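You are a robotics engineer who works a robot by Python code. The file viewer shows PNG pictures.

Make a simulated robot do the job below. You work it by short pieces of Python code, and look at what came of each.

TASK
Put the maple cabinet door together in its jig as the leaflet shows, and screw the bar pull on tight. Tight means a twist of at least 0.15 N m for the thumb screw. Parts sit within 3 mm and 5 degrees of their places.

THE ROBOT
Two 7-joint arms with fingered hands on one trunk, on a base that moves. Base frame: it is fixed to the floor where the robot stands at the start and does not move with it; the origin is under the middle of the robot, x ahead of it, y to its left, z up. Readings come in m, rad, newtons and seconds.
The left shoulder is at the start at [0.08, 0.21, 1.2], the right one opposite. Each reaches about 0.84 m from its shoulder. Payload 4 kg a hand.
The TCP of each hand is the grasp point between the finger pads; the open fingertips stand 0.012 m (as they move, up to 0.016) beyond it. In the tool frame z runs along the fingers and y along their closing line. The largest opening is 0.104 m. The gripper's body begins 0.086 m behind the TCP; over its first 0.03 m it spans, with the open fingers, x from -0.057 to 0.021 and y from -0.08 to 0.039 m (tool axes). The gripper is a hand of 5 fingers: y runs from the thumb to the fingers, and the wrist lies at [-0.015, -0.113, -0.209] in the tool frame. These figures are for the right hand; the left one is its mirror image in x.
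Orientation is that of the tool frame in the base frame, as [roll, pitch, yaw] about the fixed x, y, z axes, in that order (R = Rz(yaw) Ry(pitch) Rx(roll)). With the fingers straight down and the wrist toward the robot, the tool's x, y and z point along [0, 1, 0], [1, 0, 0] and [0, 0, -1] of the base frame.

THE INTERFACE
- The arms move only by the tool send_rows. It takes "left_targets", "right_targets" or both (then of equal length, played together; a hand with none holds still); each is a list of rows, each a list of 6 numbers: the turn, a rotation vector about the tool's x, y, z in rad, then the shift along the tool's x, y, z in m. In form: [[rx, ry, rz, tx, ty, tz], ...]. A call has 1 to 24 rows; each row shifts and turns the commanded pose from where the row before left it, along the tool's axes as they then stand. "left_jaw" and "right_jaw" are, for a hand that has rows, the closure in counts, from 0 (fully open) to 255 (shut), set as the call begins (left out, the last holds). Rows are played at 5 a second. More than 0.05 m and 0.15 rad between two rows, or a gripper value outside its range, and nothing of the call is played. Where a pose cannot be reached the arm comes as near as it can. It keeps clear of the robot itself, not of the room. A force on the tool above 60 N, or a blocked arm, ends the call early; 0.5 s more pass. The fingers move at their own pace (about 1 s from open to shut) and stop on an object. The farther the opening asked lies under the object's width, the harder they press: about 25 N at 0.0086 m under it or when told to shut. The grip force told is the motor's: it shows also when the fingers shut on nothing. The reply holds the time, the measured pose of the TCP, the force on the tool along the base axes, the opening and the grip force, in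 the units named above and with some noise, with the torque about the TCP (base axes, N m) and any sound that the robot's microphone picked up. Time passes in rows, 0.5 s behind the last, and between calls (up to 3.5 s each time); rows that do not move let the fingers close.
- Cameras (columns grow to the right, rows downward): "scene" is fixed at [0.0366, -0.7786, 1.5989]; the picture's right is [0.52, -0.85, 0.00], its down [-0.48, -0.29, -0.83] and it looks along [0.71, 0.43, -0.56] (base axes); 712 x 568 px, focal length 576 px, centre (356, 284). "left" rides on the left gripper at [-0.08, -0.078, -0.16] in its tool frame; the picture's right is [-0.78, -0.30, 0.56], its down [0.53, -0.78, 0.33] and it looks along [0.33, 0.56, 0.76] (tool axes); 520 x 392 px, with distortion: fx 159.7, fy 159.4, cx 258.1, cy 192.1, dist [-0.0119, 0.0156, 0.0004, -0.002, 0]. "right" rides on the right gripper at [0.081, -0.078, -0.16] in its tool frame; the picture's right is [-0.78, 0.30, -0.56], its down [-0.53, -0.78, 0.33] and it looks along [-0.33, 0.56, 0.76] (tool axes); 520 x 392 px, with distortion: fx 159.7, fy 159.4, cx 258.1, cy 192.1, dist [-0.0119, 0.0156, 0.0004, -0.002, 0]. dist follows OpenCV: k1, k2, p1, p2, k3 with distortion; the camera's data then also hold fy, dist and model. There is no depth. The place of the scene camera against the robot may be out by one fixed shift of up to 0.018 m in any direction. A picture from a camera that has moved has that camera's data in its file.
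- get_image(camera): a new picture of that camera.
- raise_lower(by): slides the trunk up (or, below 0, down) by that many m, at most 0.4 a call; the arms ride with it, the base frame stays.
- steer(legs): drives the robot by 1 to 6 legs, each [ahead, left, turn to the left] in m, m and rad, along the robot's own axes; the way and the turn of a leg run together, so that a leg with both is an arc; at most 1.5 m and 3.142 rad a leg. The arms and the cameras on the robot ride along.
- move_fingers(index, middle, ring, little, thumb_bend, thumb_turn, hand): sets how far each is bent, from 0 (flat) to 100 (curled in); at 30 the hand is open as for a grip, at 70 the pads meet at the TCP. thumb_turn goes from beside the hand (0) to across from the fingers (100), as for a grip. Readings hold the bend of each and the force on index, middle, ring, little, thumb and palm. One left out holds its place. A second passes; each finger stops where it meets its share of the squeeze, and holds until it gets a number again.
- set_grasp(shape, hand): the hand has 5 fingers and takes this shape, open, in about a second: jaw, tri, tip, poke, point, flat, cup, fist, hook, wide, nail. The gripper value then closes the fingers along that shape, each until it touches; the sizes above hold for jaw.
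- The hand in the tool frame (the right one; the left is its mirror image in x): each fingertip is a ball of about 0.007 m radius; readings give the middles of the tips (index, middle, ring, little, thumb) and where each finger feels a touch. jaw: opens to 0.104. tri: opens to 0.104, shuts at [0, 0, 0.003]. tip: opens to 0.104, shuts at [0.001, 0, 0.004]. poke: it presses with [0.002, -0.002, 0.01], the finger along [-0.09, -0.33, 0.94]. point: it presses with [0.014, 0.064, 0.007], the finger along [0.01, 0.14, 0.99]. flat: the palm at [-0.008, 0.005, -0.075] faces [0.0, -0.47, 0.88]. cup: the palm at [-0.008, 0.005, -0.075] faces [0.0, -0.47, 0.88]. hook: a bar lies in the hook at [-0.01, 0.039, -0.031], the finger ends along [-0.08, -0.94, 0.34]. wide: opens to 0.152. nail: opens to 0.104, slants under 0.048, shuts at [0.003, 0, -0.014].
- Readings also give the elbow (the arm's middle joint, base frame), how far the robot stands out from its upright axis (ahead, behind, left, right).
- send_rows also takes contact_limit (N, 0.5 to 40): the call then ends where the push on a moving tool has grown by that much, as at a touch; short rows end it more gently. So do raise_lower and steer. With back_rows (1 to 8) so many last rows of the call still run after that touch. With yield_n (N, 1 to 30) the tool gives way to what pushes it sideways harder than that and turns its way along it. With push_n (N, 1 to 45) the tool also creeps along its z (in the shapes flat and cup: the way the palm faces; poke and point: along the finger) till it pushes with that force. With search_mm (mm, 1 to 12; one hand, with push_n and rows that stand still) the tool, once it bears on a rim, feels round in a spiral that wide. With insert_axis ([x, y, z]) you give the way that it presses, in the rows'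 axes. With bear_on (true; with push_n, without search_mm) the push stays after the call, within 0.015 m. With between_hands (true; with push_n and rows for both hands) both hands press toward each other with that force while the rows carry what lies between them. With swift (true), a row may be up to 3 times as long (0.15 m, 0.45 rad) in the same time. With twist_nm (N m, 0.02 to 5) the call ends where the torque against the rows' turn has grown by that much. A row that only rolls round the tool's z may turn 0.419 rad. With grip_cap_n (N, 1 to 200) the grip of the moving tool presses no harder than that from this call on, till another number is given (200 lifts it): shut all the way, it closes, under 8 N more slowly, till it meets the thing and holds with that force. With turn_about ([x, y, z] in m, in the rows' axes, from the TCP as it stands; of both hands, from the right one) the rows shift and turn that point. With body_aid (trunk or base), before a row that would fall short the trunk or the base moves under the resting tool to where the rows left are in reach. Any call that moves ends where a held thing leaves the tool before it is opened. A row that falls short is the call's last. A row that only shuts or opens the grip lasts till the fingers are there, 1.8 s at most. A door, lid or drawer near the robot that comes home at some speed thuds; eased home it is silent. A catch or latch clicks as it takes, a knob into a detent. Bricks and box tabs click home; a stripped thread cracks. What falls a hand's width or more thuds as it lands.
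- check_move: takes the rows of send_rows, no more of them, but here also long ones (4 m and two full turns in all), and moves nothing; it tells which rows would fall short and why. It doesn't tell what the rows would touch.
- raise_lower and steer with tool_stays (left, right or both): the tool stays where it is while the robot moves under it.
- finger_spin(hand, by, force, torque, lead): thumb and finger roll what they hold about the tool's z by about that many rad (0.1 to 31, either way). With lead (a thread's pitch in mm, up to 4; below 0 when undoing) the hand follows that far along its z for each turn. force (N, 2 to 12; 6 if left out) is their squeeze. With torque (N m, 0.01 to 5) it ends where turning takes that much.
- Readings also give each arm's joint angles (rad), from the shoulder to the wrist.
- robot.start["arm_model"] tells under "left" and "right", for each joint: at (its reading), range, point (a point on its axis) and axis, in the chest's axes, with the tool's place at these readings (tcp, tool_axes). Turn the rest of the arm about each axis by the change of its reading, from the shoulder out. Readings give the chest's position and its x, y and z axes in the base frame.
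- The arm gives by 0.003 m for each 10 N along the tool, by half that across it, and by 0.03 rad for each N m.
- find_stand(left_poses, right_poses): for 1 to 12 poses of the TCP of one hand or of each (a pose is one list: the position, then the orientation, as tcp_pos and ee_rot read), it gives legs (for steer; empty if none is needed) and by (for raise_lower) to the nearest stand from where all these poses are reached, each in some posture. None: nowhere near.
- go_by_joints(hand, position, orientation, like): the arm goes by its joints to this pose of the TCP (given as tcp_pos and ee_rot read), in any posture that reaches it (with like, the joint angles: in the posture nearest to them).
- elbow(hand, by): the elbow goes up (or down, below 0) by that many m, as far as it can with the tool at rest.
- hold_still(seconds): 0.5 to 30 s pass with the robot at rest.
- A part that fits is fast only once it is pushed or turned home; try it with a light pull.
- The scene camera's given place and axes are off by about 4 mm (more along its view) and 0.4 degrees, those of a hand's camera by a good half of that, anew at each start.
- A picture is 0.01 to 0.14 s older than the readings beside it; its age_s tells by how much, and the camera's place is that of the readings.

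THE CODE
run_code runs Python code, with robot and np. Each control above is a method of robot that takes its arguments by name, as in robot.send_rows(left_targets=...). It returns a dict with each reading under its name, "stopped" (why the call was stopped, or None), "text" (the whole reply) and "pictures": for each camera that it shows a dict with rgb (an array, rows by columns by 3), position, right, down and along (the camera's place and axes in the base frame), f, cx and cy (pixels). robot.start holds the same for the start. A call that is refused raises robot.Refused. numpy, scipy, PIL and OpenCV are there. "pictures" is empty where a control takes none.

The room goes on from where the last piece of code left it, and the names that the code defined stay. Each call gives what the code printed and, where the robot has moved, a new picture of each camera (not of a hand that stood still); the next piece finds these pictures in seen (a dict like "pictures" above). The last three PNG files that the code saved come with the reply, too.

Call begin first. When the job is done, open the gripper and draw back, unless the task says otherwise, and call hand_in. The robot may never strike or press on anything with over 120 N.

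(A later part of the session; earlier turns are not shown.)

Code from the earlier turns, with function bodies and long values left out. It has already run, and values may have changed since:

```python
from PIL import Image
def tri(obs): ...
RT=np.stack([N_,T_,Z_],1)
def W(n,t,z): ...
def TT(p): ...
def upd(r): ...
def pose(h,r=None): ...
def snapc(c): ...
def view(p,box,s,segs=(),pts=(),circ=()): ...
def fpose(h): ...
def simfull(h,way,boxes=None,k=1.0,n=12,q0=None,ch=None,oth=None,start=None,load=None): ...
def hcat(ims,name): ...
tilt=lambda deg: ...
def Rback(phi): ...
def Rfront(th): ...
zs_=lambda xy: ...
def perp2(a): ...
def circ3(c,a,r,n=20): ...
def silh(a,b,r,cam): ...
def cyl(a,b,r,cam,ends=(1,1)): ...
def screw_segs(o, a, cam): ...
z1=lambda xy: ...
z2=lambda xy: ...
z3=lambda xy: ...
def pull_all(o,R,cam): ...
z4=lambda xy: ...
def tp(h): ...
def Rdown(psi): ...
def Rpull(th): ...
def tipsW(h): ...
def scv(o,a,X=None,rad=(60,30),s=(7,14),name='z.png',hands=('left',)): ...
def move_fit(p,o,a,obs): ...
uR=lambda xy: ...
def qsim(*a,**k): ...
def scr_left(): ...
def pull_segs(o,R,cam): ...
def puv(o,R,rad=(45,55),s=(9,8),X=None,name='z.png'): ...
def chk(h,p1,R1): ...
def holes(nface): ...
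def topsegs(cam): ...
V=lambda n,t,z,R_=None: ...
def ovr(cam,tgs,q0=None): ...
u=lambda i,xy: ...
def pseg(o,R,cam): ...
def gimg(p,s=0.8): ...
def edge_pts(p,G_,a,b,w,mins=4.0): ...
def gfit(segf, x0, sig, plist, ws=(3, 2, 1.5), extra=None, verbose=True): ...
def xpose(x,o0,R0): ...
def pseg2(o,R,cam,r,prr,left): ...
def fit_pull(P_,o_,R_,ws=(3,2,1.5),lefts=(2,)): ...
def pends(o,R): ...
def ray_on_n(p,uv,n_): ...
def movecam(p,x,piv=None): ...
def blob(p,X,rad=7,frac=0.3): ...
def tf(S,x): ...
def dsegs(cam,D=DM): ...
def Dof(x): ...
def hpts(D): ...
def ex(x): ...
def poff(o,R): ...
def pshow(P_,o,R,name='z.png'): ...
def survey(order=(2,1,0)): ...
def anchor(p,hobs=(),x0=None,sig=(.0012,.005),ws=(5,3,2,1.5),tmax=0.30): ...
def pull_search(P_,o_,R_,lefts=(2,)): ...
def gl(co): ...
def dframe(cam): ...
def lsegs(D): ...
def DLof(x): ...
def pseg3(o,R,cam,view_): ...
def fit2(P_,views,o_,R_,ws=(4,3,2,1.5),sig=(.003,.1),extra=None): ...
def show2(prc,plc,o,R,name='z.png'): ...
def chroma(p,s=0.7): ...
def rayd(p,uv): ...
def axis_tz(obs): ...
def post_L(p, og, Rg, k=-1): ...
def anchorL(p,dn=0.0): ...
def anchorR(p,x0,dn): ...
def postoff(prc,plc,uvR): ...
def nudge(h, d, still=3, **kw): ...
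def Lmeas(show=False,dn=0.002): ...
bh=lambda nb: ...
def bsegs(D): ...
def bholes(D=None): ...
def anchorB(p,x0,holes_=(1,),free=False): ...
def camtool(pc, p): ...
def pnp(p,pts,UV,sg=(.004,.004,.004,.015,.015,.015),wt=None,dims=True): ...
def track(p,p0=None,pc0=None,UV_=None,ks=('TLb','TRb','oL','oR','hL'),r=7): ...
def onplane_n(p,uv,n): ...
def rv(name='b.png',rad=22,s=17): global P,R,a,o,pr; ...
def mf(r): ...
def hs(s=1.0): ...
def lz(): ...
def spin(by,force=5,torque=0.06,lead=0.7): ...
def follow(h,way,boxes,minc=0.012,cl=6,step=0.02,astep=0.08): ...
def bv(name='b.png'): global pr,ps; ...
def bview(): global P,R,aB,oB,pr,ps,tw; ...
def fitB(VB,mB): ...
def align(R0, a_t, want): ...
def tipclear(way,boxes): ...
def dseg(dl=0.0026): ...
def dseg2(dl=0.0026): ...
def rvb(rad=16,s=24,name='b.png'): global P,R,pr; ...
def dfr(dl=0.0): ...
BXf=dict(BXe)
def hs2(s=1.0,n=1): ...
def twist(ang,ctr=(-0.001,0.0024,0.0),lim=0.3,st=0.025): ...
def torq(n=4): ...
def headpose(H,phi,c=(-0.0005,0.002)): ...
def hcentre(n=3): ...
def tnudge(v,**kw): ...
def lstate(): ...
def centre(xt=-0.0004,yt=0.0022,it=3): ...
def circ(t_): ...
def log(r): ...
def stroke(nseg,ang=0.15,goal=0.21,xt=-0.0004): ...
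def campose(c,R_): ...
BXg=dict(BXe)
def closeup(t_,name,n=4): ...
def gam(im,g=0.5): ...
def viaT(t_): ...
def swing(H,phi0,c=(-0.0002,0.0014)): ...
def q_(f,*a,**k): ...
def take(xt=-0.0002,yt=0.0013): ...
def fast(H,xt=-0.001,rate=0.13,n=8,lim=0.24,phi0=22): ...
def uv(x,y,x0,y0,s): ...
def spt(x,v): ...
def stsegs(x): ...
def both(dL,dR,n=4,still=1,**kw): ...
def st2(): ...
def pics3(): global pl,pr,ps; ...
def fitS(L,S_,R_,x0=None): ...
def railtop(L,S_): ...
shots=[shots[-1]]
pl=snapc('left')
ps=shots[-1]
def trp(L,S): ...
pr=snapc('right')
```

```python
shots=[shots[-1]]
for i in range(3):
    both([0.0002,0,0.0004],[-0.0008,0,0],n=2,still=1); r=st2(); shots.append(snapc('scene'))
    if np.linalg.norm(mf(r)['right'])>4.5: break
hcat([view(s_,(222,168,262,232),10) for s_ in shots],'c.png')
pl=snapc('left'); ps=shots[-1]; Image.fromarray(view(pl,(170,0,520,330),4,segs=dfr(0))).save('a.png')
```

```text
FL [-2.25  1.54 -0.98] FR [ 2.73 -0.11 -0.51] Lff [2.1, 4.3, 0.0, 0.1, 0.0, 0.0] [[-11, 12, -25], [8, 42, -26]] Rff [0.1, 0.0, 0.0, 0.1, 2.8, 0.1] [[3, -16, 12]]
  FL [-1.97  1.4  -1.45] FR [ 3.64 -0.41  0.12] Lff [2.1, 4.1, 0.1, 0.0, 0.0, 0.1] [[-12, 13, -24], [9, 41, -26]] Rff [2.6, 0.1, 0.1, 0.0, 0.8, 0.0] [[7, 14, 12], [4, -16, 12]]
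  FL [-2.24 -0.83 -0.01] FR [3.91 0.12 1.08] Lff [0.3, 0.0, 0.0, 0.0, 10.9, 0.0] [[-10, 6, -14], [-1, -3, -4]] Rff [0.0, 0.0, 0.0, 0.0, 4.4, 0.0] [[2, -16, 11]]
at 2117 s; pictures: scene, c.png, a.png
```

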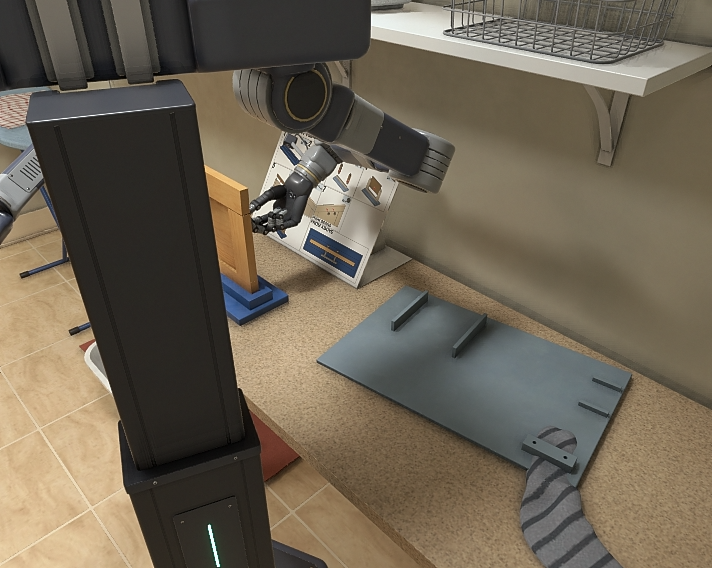

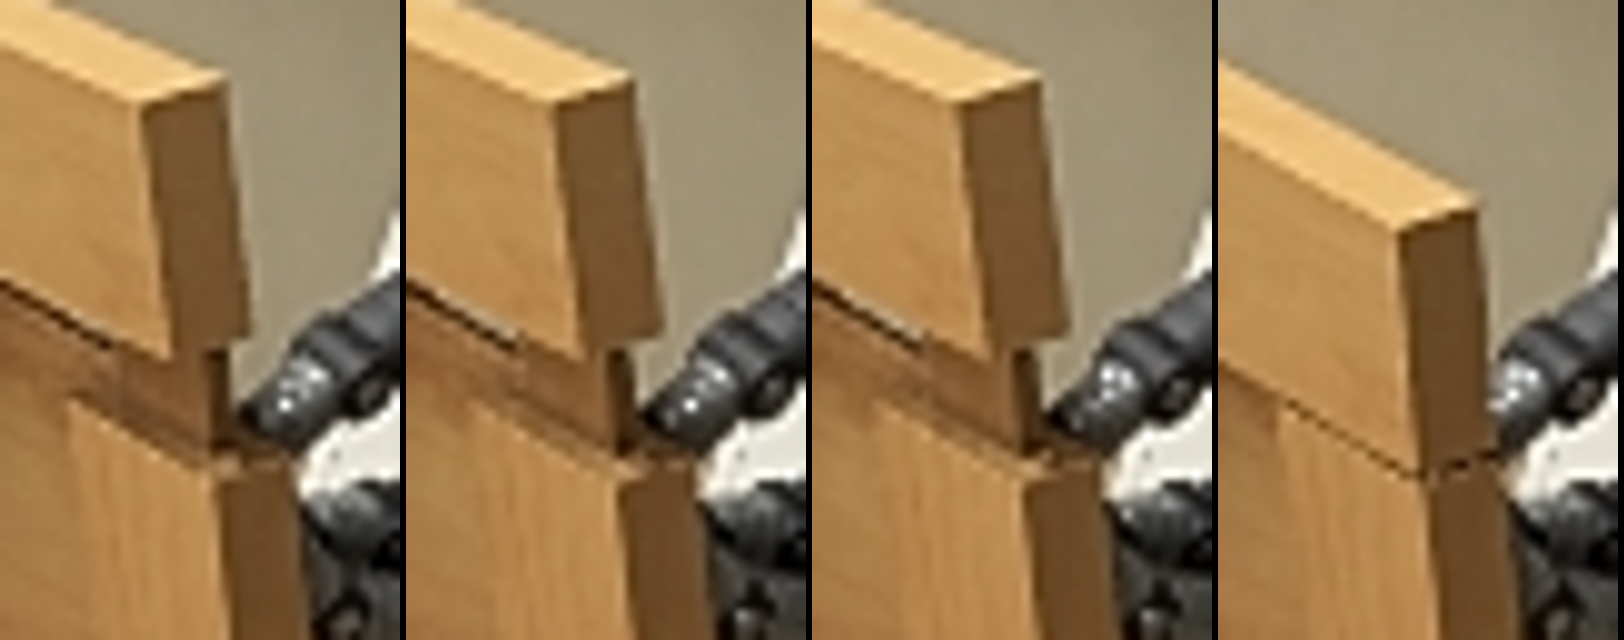

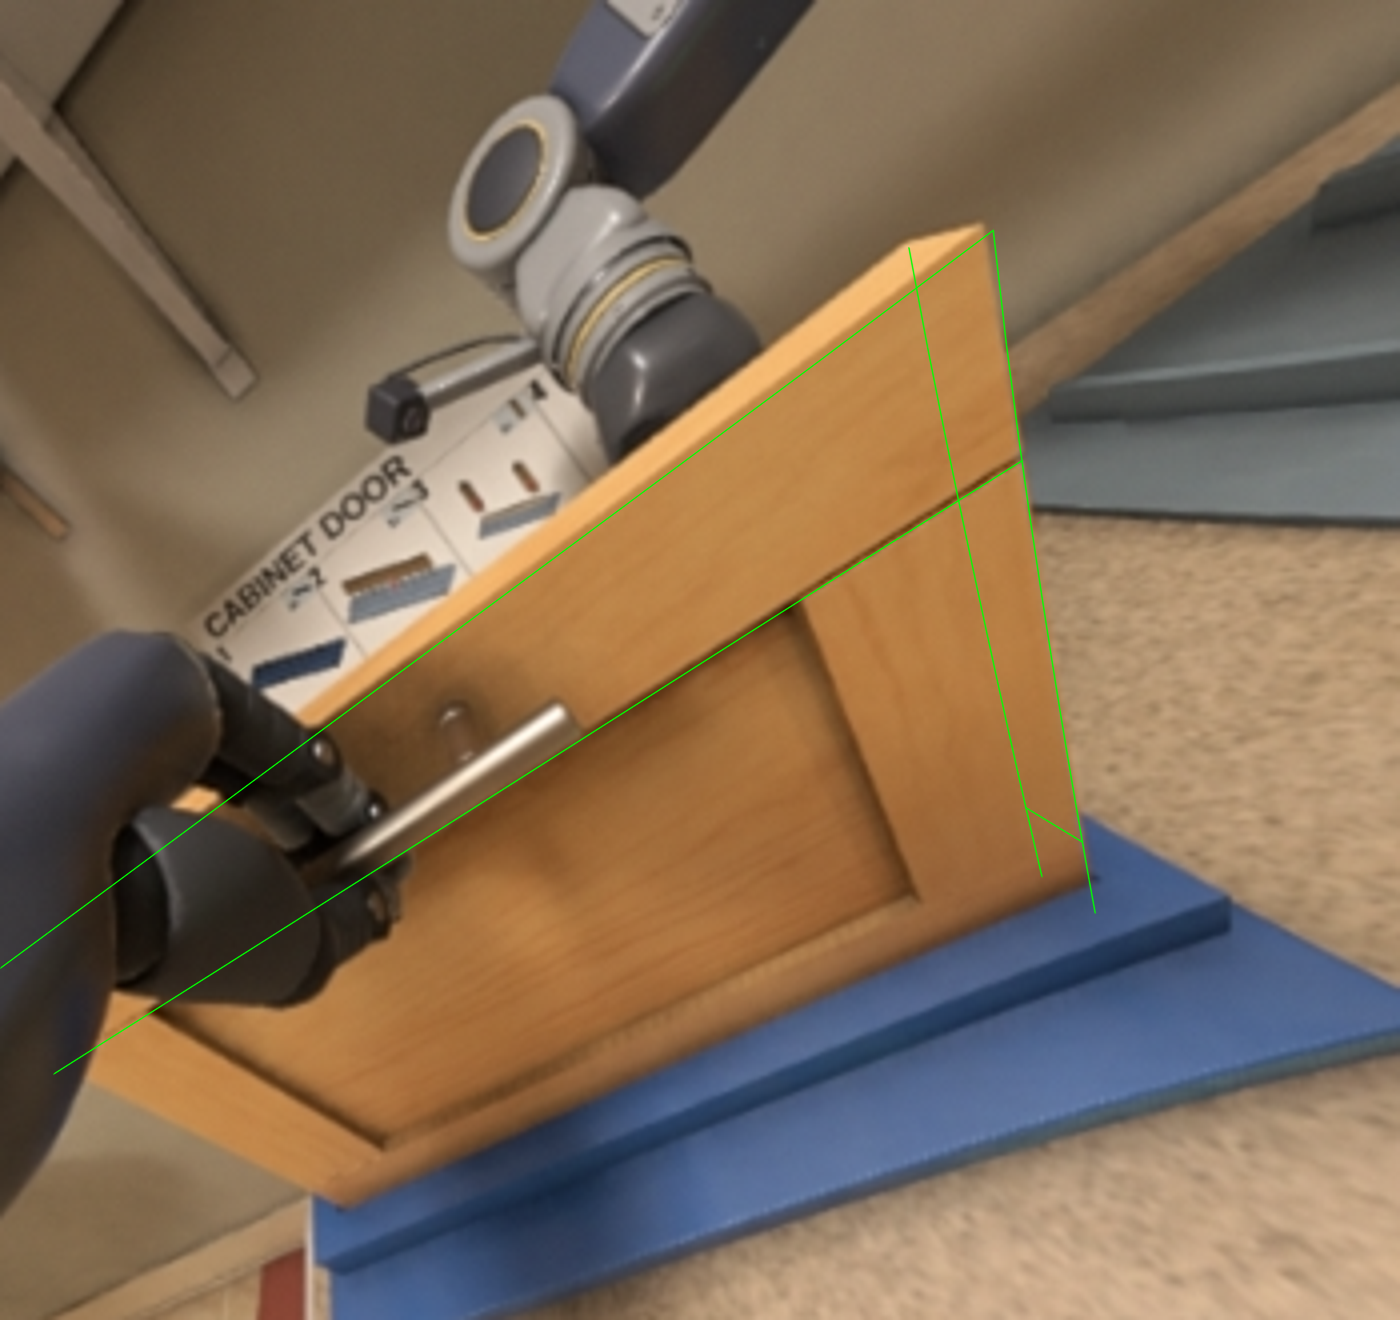

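```python
for d in (0.001,0.001,0.0015,0.002,0.004,0.012):
    both([0,0,0],[d,0,0],n=3,still=0); r=st2()
print(r['left_fingertips'],r['left_bend'],np.round(TT(pose('left')[0]),4))
pl=snapc('left'); ps=snapc('scene'); Image.fromarray(view(pl,(170,0,520,330),4,segs=dfr(0))).save('a.png')
hcat([view(ps,(190,135,290,235),8),view(ps,(190,135,290,235),8,segs=dfr(0))],'c.png')
```

```text
FL [-1.2  -1.26 -0.11] FR [ 2.38  0.52 -0.17] Lff [1.2, 0.0, 0.0, 0.0, 10.4, 0.1] [[-10, 7, -14], [0, -1, -4]] Rff [0.0, 0.0, 0.1, 0.0, 2.4, 0.1] [[4, -15, 12]]
  FL [-0.7  -1.01  0.09] FR [ 1.37  0.04 -0.42] Lff [2.3, 0.0, 0.0, 0.0, 9.9, 0.0] [[-10, 7, -14], [-1, -2, -5]] Rff [0.0, 0.0, 0.0, 0.1, 1.4, 0.1] [[3, -17, 12]]
  FL [ 0.4  -0.05  0.43] FR [ 0.34  0.14 -0.13] Lff [3.1, 0.0, 0.1, 0.0, 10.5, 0.1] [[-10, 6, -13], [-1, -2, -3]] Rff [0.0, 0.0, 0.0, 0.0, 0.0, 0.1] []
  FL [ 0.85 -0.07 -0.32] FR [-0.25  0.03  0.29] Lff [3.1, 0.0, 0.1, 0.0, 10.4, 0.1] [[-10, 7, -13], [-1, -1, -4]] Rff [0.0, 0.0, 0.0, 0.0, 0.0, 0.1] []
  FL [ 0.36  0.28 -0.11] FR [ 0.09 -0.35 -0.3 ] Lff [3.2, 0.0, 0.0, 0.1, 10.4, 0.0] [[-11, 7, -14], [-2, -1, -3]] Rff [0.0, 0.0, 0.1, 0.0, 0.0, 0.0] []
  FL [ 0.41 -0.25  0.19] FR [ 0.    0.3  -0.22] Lff [3.1, 0.0, 0.1, 0.0, 10.4, 0.0] [[-10, 7, -14], [-1, -2, -4]] Rff [0.0, 0.0, 0.1, 0.0, 0.0, 0.0] []
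[[-0.009, 0.0041, 0.0041], [0.0105, 0.001, 0.0022], [0.0252, -0.0043, -0.0639], [0.0371, -0.0046, -0.0697], [-0.0018, -0.0026, 0.0019]] [70.0, 72.0, 100.0, 100.0, 70.0, 100.0] [0.7412 0.3196 1.1045]
at 2127 s; pictures: scene, right, a.png, c.png
```

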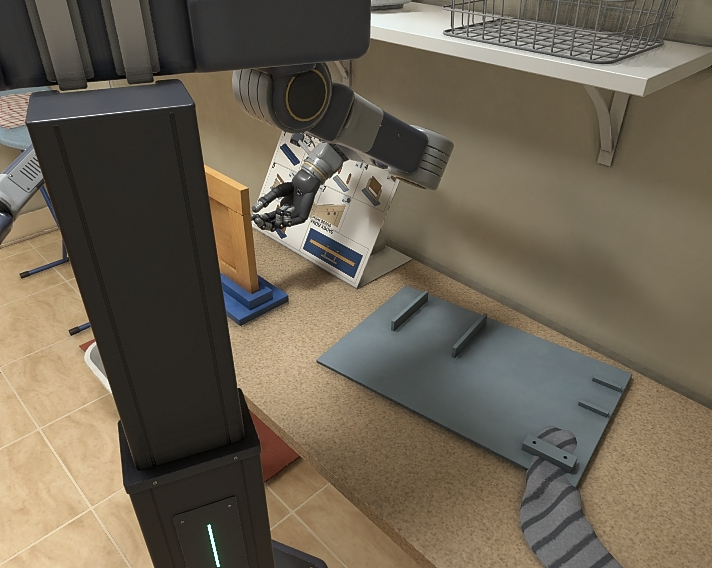

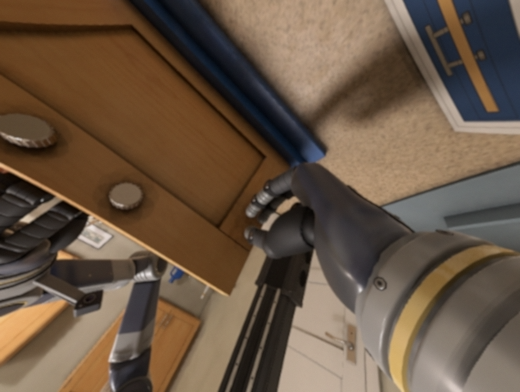

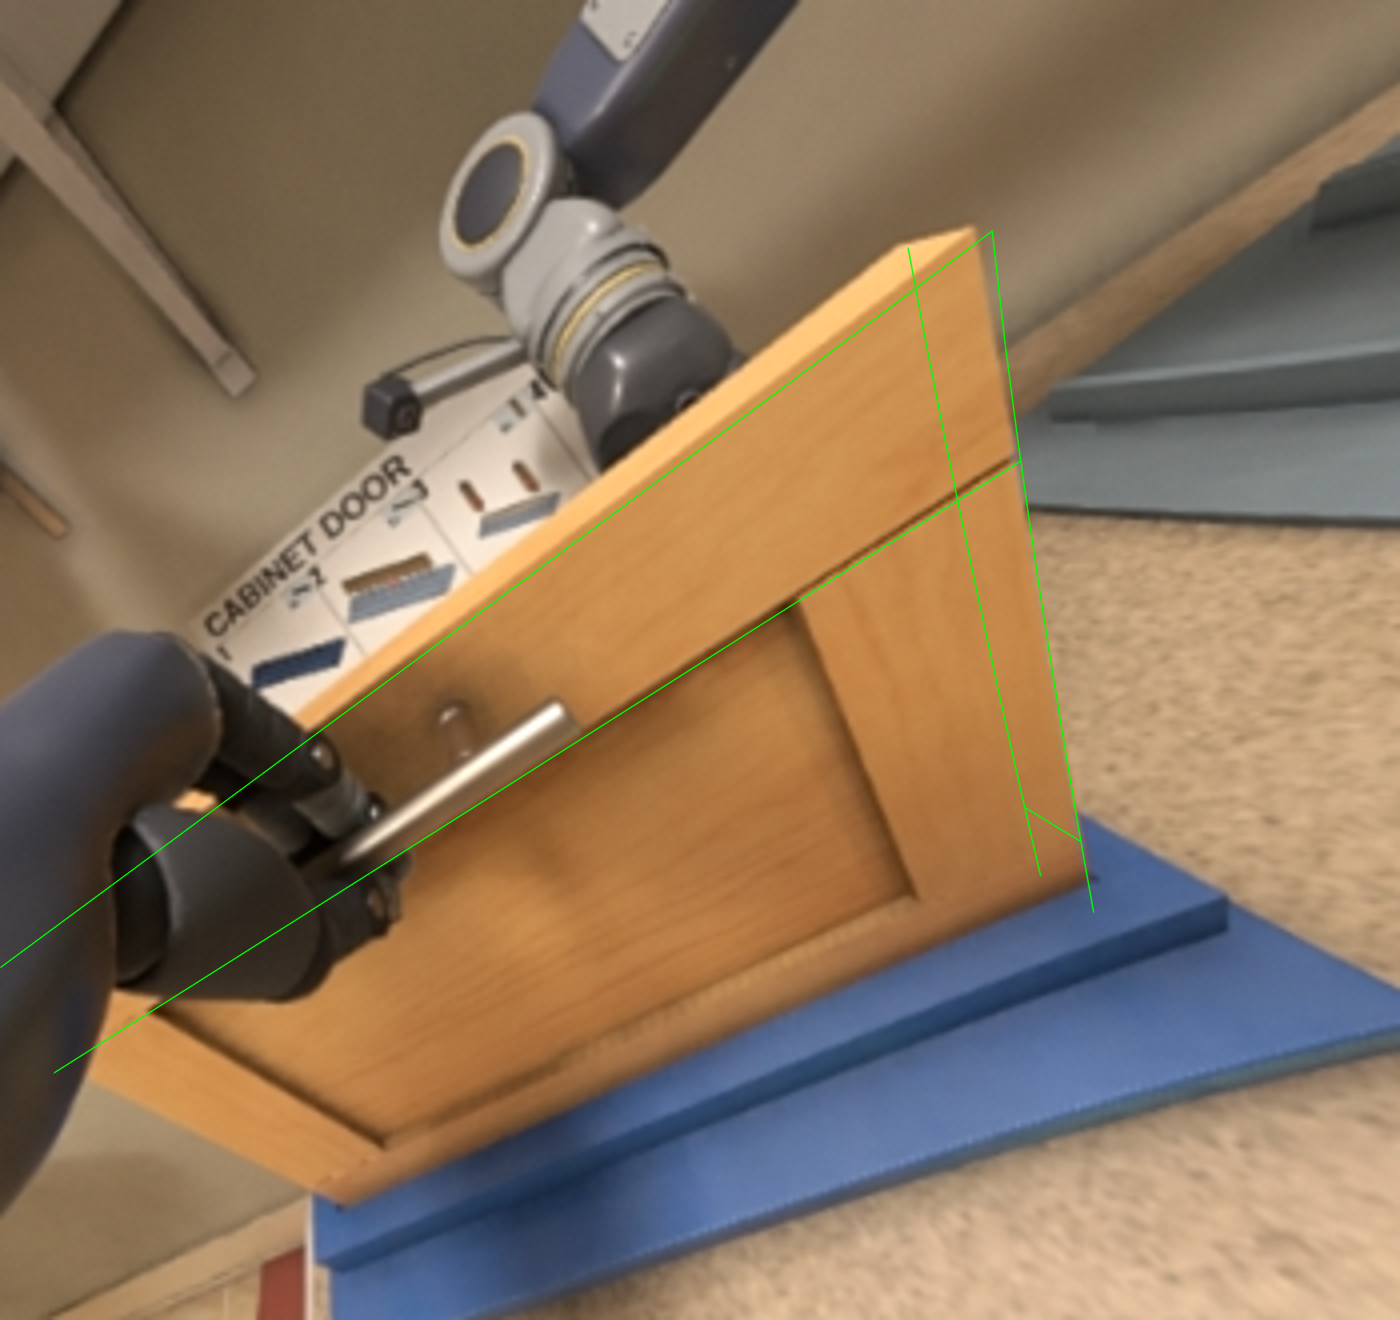

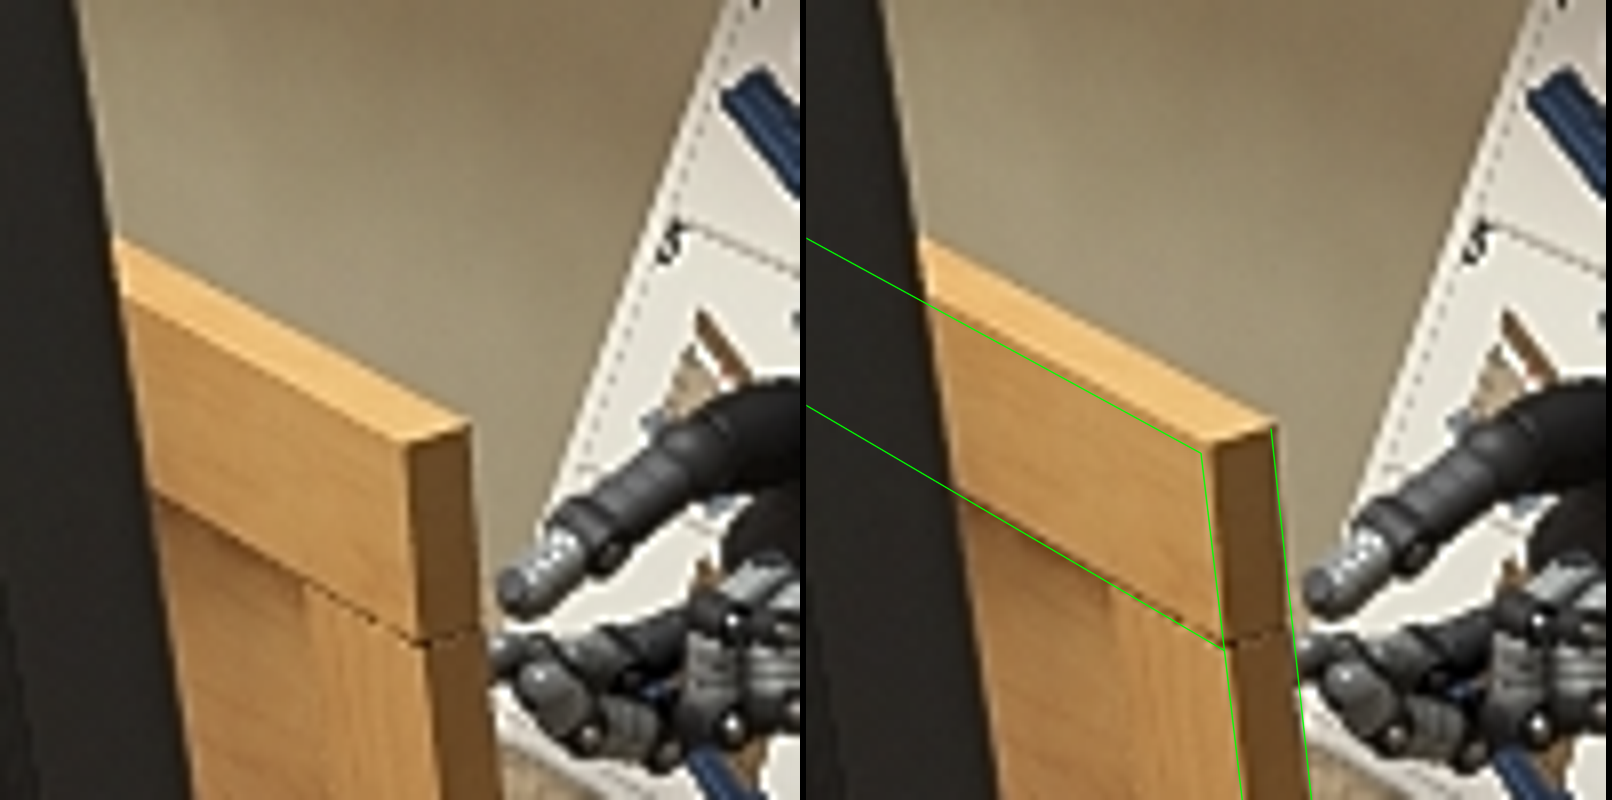

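```python
def lmove(d,jaw=None,n=4,still=2,**kw):
    v=fpose('left')[1].T@(RT@np.array(d,float)); k=dict(left_targets=[[0,0,0]+list(map(float,v/n))]*n+[[0.]*6]*still)
    if jaw is not None: k['left_jaw']=jaw
    r=upd(robot.send_rows(**k,**kw))
    if r['stopped']: print('  stop',r['stopped'])
    return r
lmove([-0.001,0,0.001],jaw=238,n=2); r=st2(); print(r['left_fingertips'],r['left_opening'],np.round(TT(pose('left')[0]),4))
pl=snapc('left'); Image.fromarray(view(pl,(170,0,520,330),4,segs=dfr(0))).save('a.png')
```

```text
FL [-0.48  0.05 -0.09] FR [0.15 0.15 0.44] Lff [0.0, 0.3, 0.1, 0.0, 0.1, 0.0] [[9, 40, -19]] Rff [0.0, 0.1, 0.1, 0.1, 0.0, 0.1] []
[[-0.0093, 0.0104, 0.0034], [0.0101, 0.0063, 0.0015], [0.0252, -0.0043, -0.0639], [0.0371, -0.0046, -0.0697], [-0.001, -0.0078, 0.0031]] 0.0041 [0.7404 0.32   1.1077]
at 2130 s; pictures: scene, left, a.png
```

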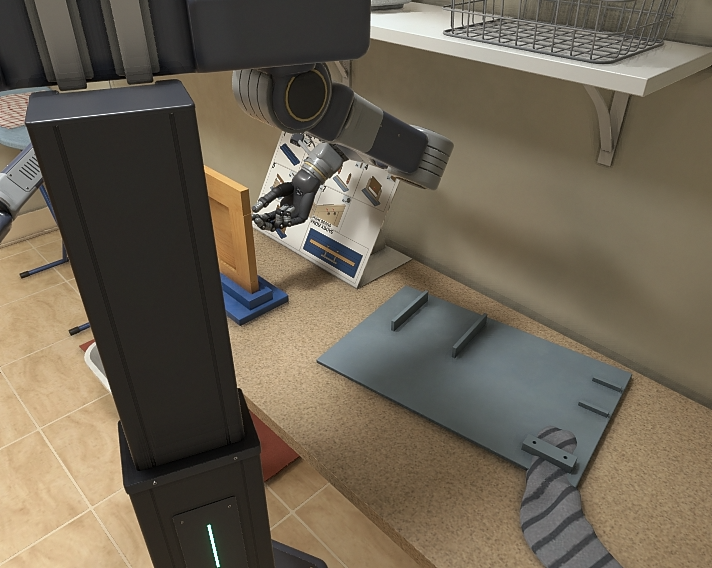

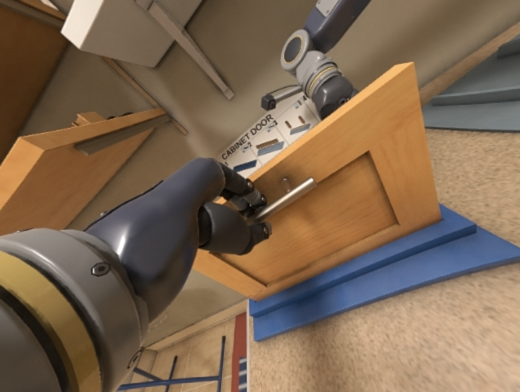

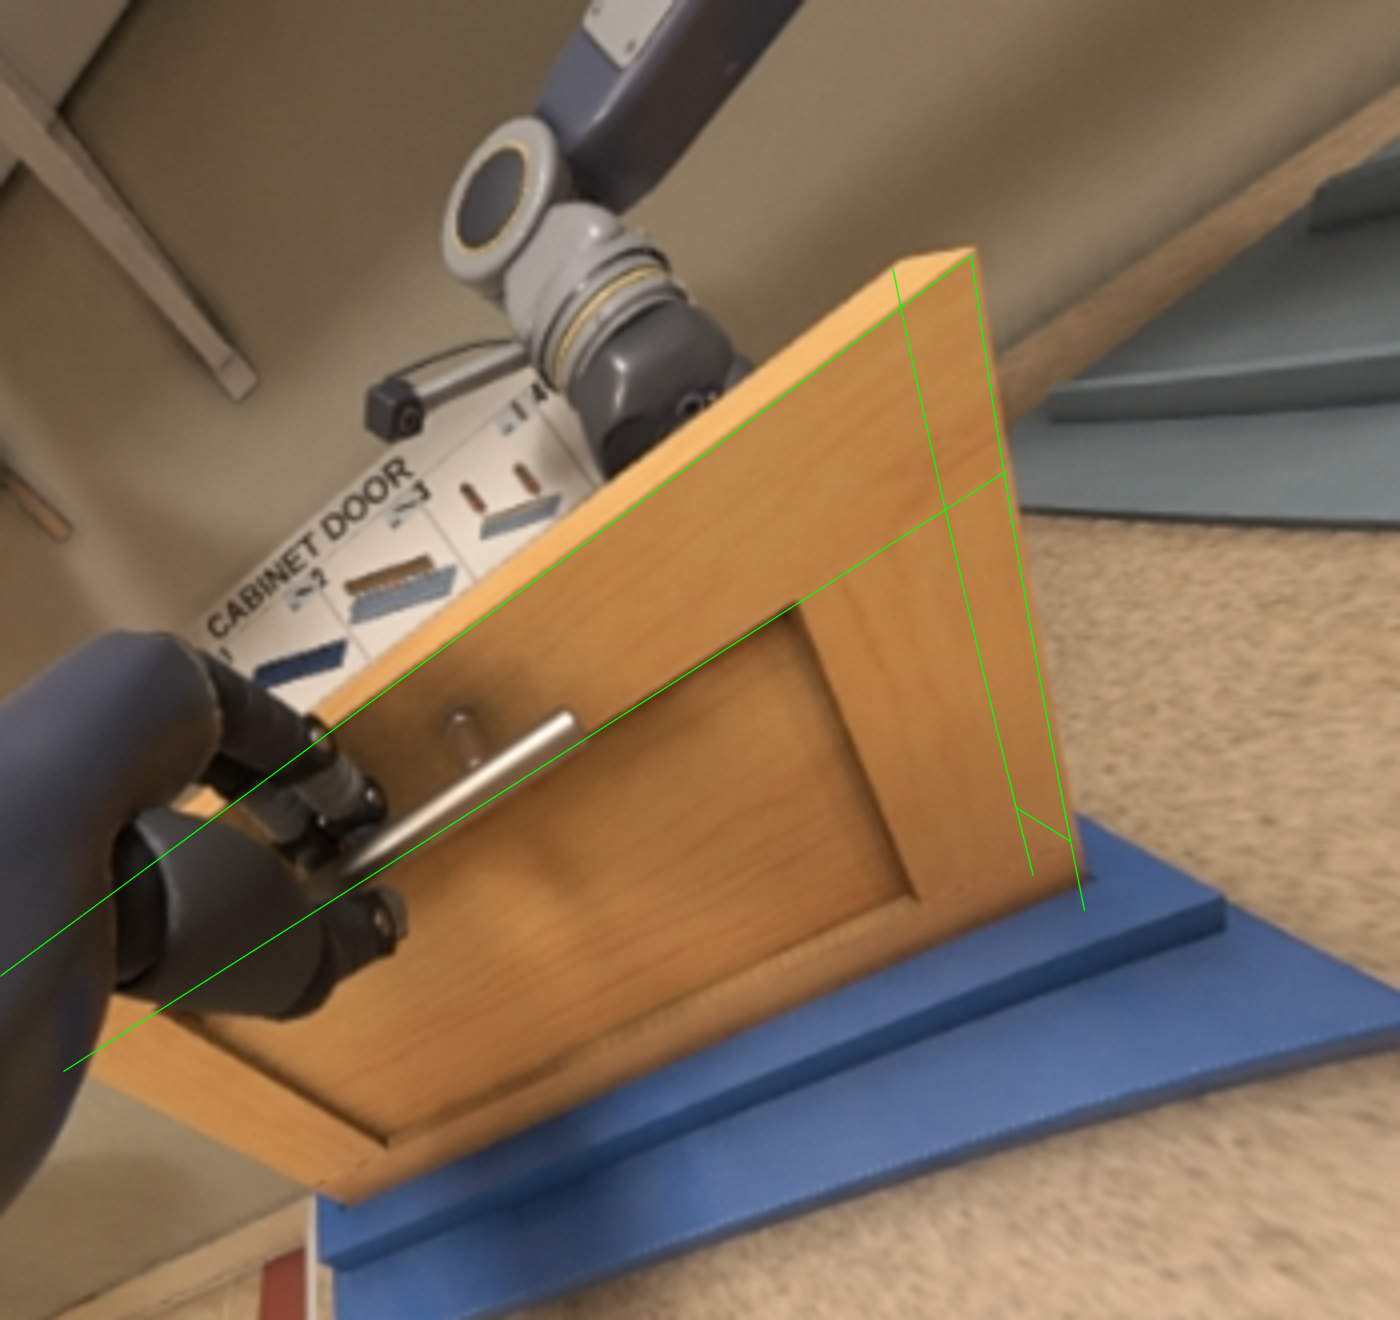

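```python
for d,j in (([-0.002,-0.002,0.003],222),([-0.002,-0.002,0.004],206),([-0.001,-0.002,0.005],195)):
    lmove(d,jaw=j,n=3); r=st2(); print('   ',r['left_opening'],np.round(TT(pose('left')[0]),4))
    if max(r['left_finger forces'])>2: break
pl=snapc('left'); Image.fromarray(view(pl,(170,0,520,330),4,segs=dfr(0))).save('a.png')
```

```text
FL [-0.56  0.17  0.17] FR [-0.06  0.19  0.14] Lff [0.1, 0.4, 0.0, 0.1, 0.0, 0.0] [[8, 42, -15]] Rff [0.0, 0.0, 0.0, 0.1, 0.1, 0.1] []
    0.0137 [0.7378 0.3187 1.1101]
  FL [-0.33  0.14  0.23] FR [ 0.13 -0.29 -0.08] Lff [0.1, 0.4, 0.0, 0.1, 0.0, 0.1] [[9, 42, -11]] Rff [0.0, 0.0, 0.1, 0.1, 0.1, 0.1] []
    0.0202 [0.7356 0.3168 1.1152]
  FL [-0.27  0.28  0.22] FR [ 0.04 -0.12 -0.31] Lff [0.1, 0.4, 0.1, 0.1, 0.0, 0.0] [[8, 42, -5]] Rff [0.0, 0.0, 0.0, 0.0, 0.0, 0.1] []
    0.024 [0.7356 0.3146 1.1191]
at 2135 s; pictures: scene, left, a.png
```

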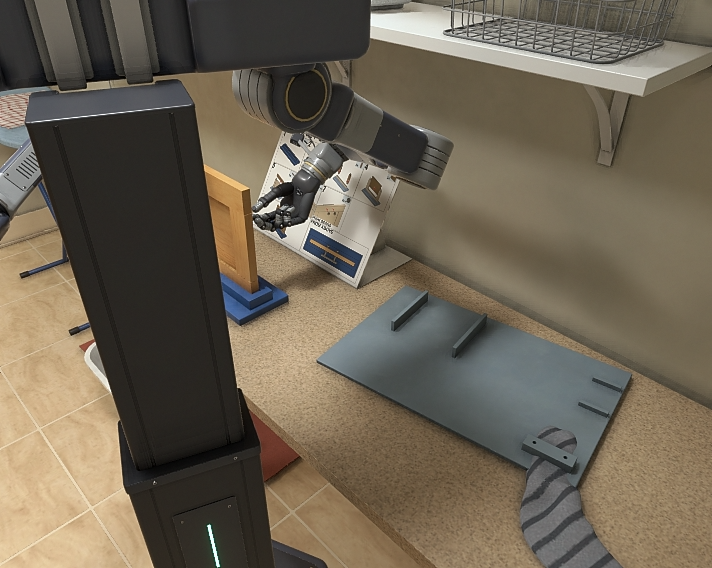

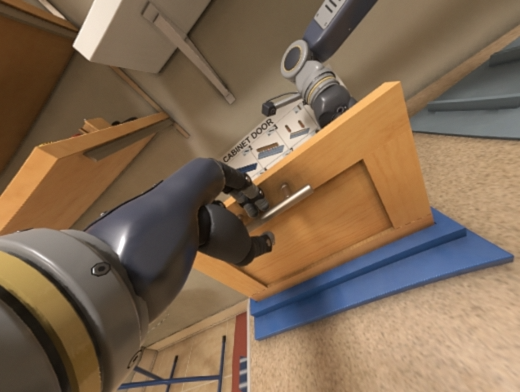

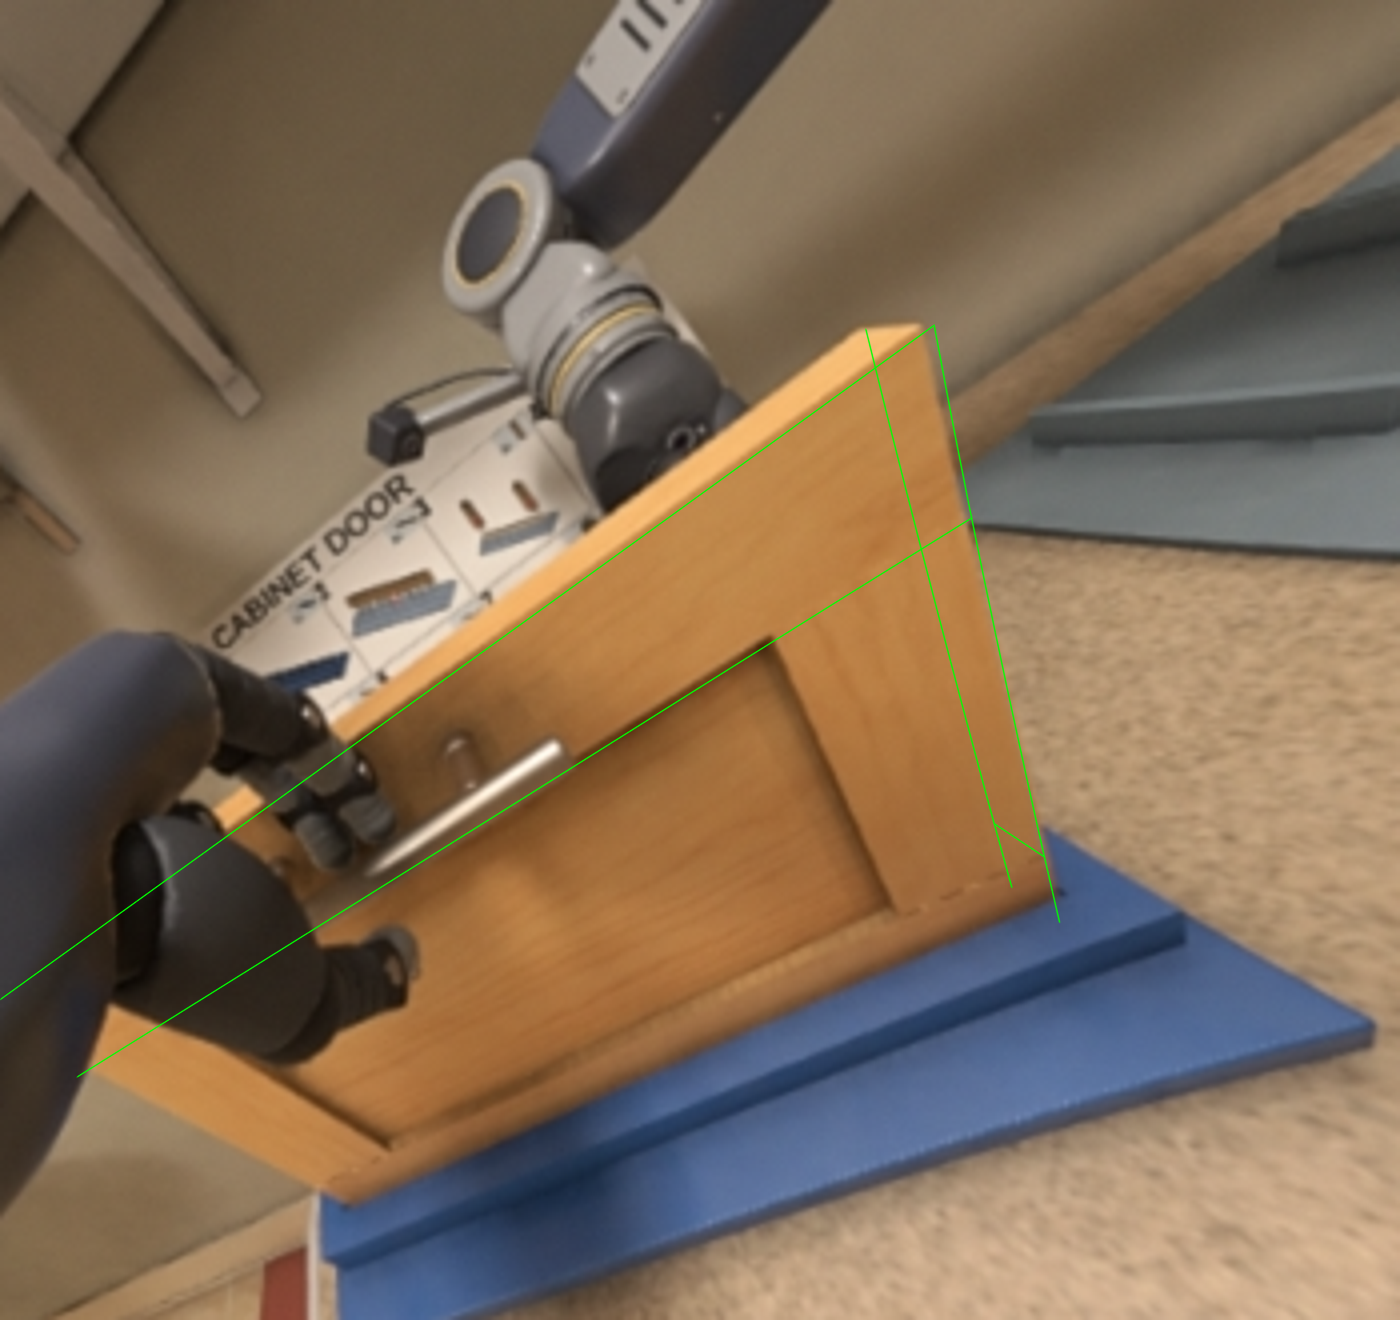

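```python
for d in ([-0.004,0,0.006],[-0.006,0,0.014],[-0.016,0,0.035]):
    lmove(d,n=6,still=0); r=st2(); print('   ',np.round(TT(pose('left')[0]),4))
    if max(r['left_finger forces'])>2: break
upd(robot.hold_still(seconds=1.0))
pl=snapc('left'); ps=snapc('scene'); Image.fromarray(view(pl,(170,60,490,360),4,segs=dfr(0))).save('a.png')
hcat([view(ps,(190,135,300,335),5),view(ps,(190,135,300,335),5,segs=dfr(0))],'c.png')
```

```text
FL [-0.25 -0.04  0.33] FR [-0.   -0.3   0.04] Lff [0.0, 0.3, 0.0, 0.0, 0.0, 0.1] [[8, 39, 0]] Rff [0.0, 0.0, 0.1, 0.0, 0.0, 0.0] []
    [0.7303 0.315  1.1245]
  FL [-0.1   0.09 -0.31] FR [-0.2   0.13 -0.05] Lff [0.0, 0.0, 0.1, 0.0, 0.0, 0.1] [] Rff [0.0, 0.1, 0.1, 0.0, 0.0, 0.1] []
    [0.7248 0.3152 1.1377]
  FL [-0.01  0.11  0.41] FR [0.09 0.28 0.07] Lff [0.0, 0.0, 0.1, 0.0, 0.0, 0.0] [] Rff [0.0, 0.0, 0.0, 0.0, 0.1, 0.0] []
    [0.7087 0.3148 1.1737]
at 2143 s; pictures: scene, left, a.png, c.png
```

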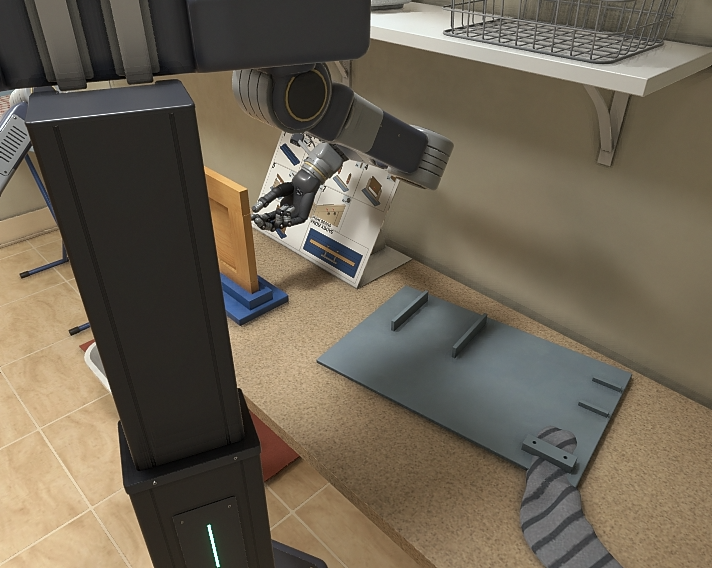

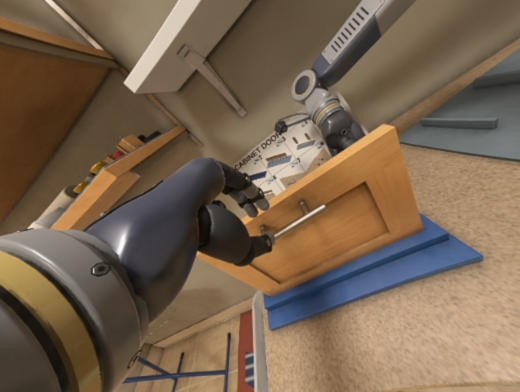

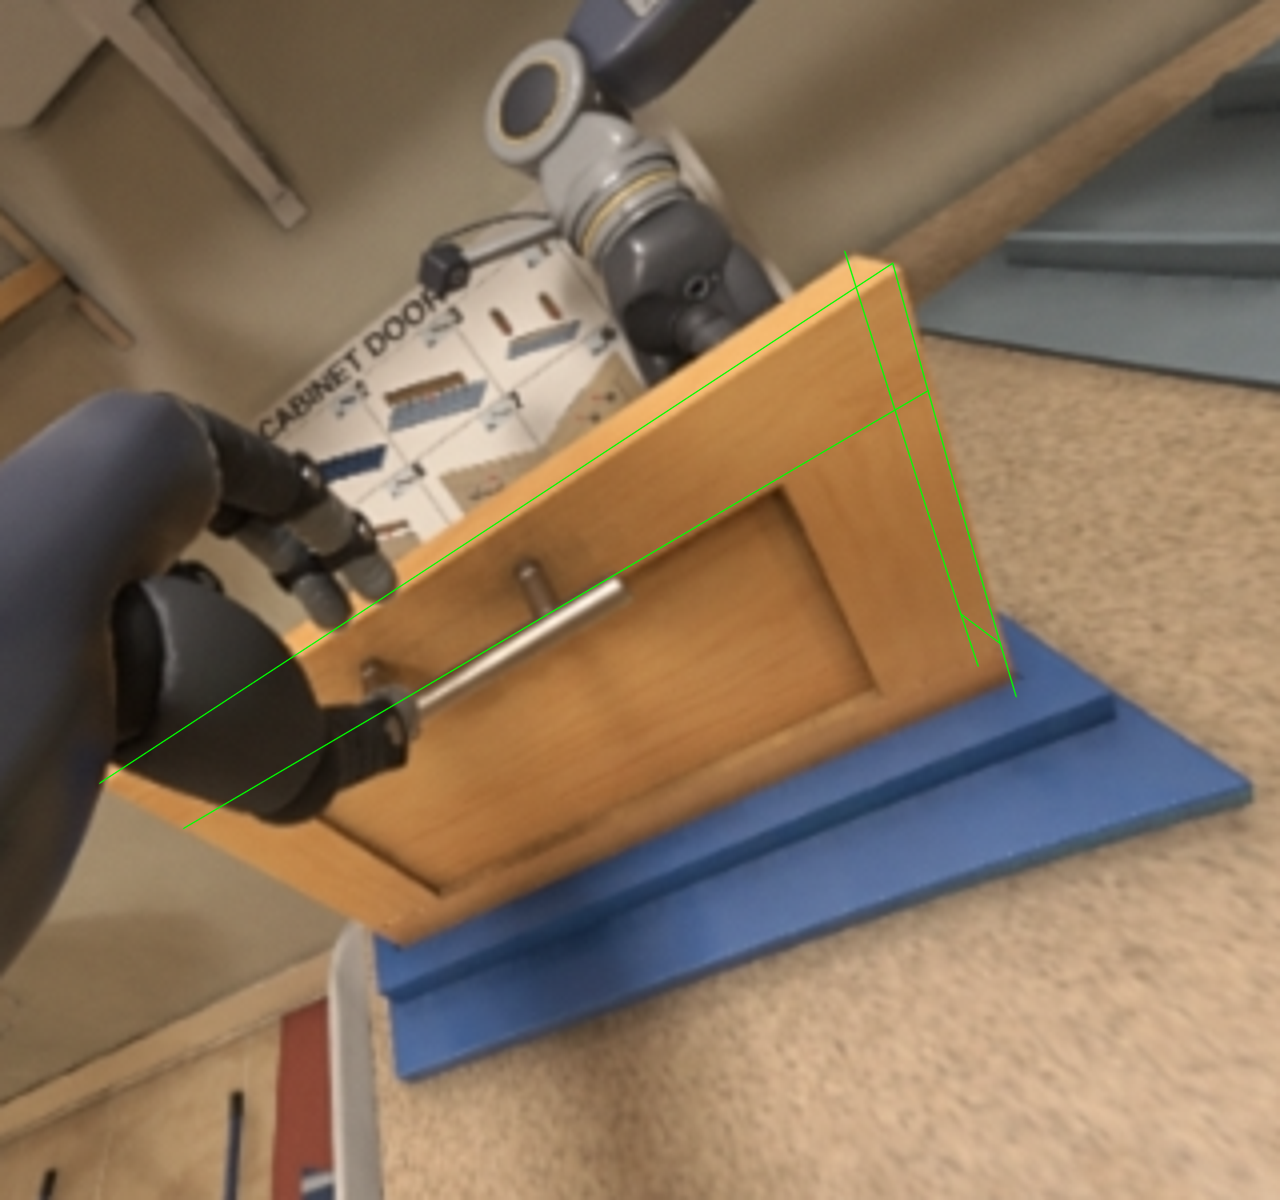

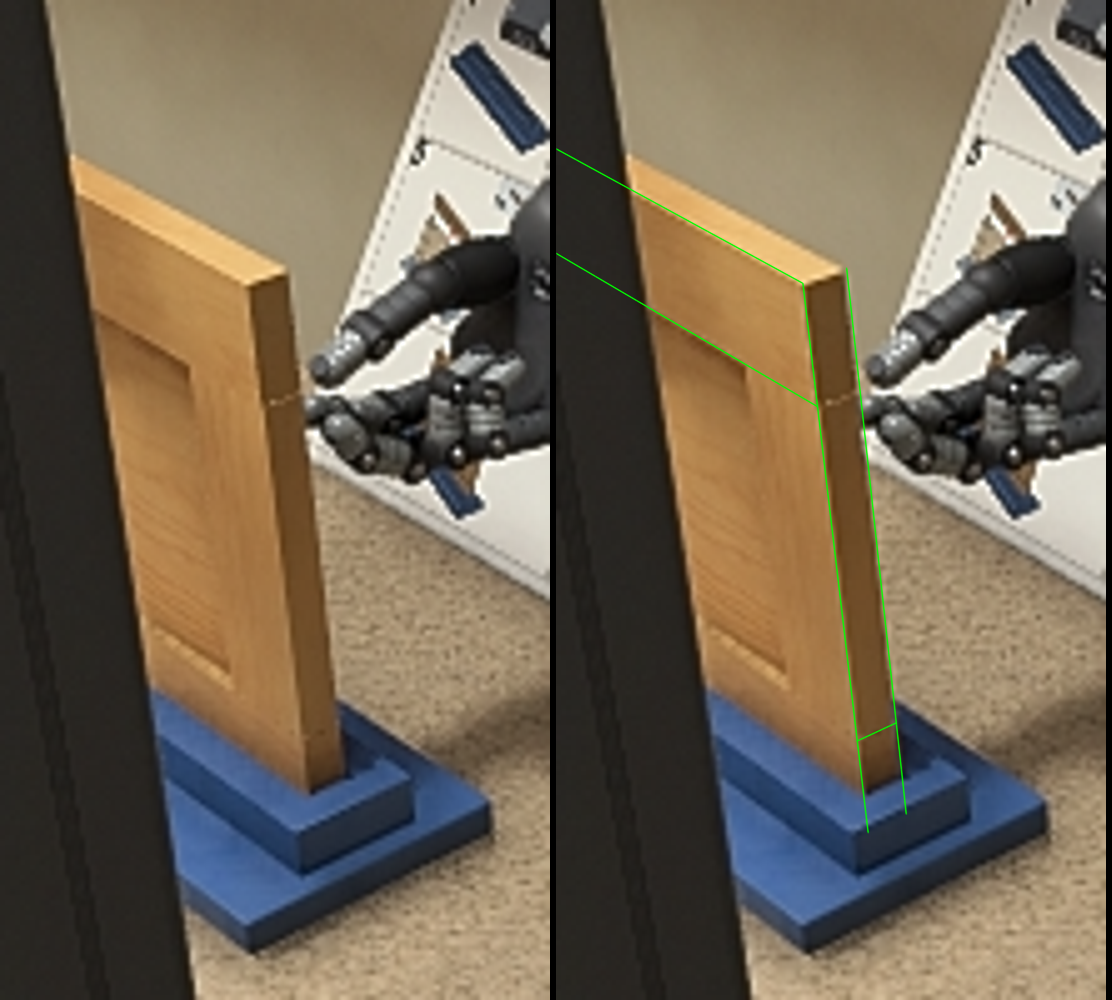

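```python
RL=fpose('left')[1]
wayL=[(W(0.74,0.315,1.185),RL),(W(0.776,0.315,1.18),RL),(W(0.776,0.315,1.16),RL)]
o=simfull('left',wayL,boxes=BXf)
HA=W(0.8003,0.2725,1.1174); HB=W(0.8015,0.3486,1.1162)
wayR=[(W(0.85,0.16,1.075),Rback(82)),(W(0.85,0.22,1.10),Rback(70)),(W(0.845,0.2725,1.1174),Rback(45)),(W(0.82,0.2725,1.1174),Rback(45))]
o=simfull('right',wayR,boxes=BXg)
```

```text
  sim [ 0.23  0.79 -0.83  1.53  1.12 -1.08 -0.49] clear (0.127, 'woodshelf') other 0.156 err 0.0001 jm 0.89
  sim [ 0.13  0.84 -0.83  1.42  1.1  -1.01 -0.48] clear (0.117, 'woodshelf') other 0.137 err 0.0000 jm 0.93
  sim [ 0.13  0.8  -0.84  1.4   1.1  -0.98 -0.53] clear (0.118, 'woodshelf') other 0.133 err 0.0000 jm 1.00
  sim [ 1.2   1.06 -1.6   1.07  1.99 -1.67  0.99] clear (0.017, 'rrail') other 0.160 err 0.0001 jm 0.34
  sim [ 1.07  1.06 -1.48  0.98  2.04 -1.6   0.87] clear (0.02, 'leaf13') other 0.121 err 0.0000 jm 0.34
  sim [ 0.99  0.98 -1.33  0.91  2.1  -1.47  0.52] clear (0.024, 'leaf13') other 0.096 err 0.0001 jm 0.42
  sim [ 1.02  0.95 -1.35  1.02  2.08 -1.41  0.57] clear (0.018, 'door') other 0.080 err 0.0000 jm 0.54
at 2143 s; pictures: none, as the robot has not moved
```

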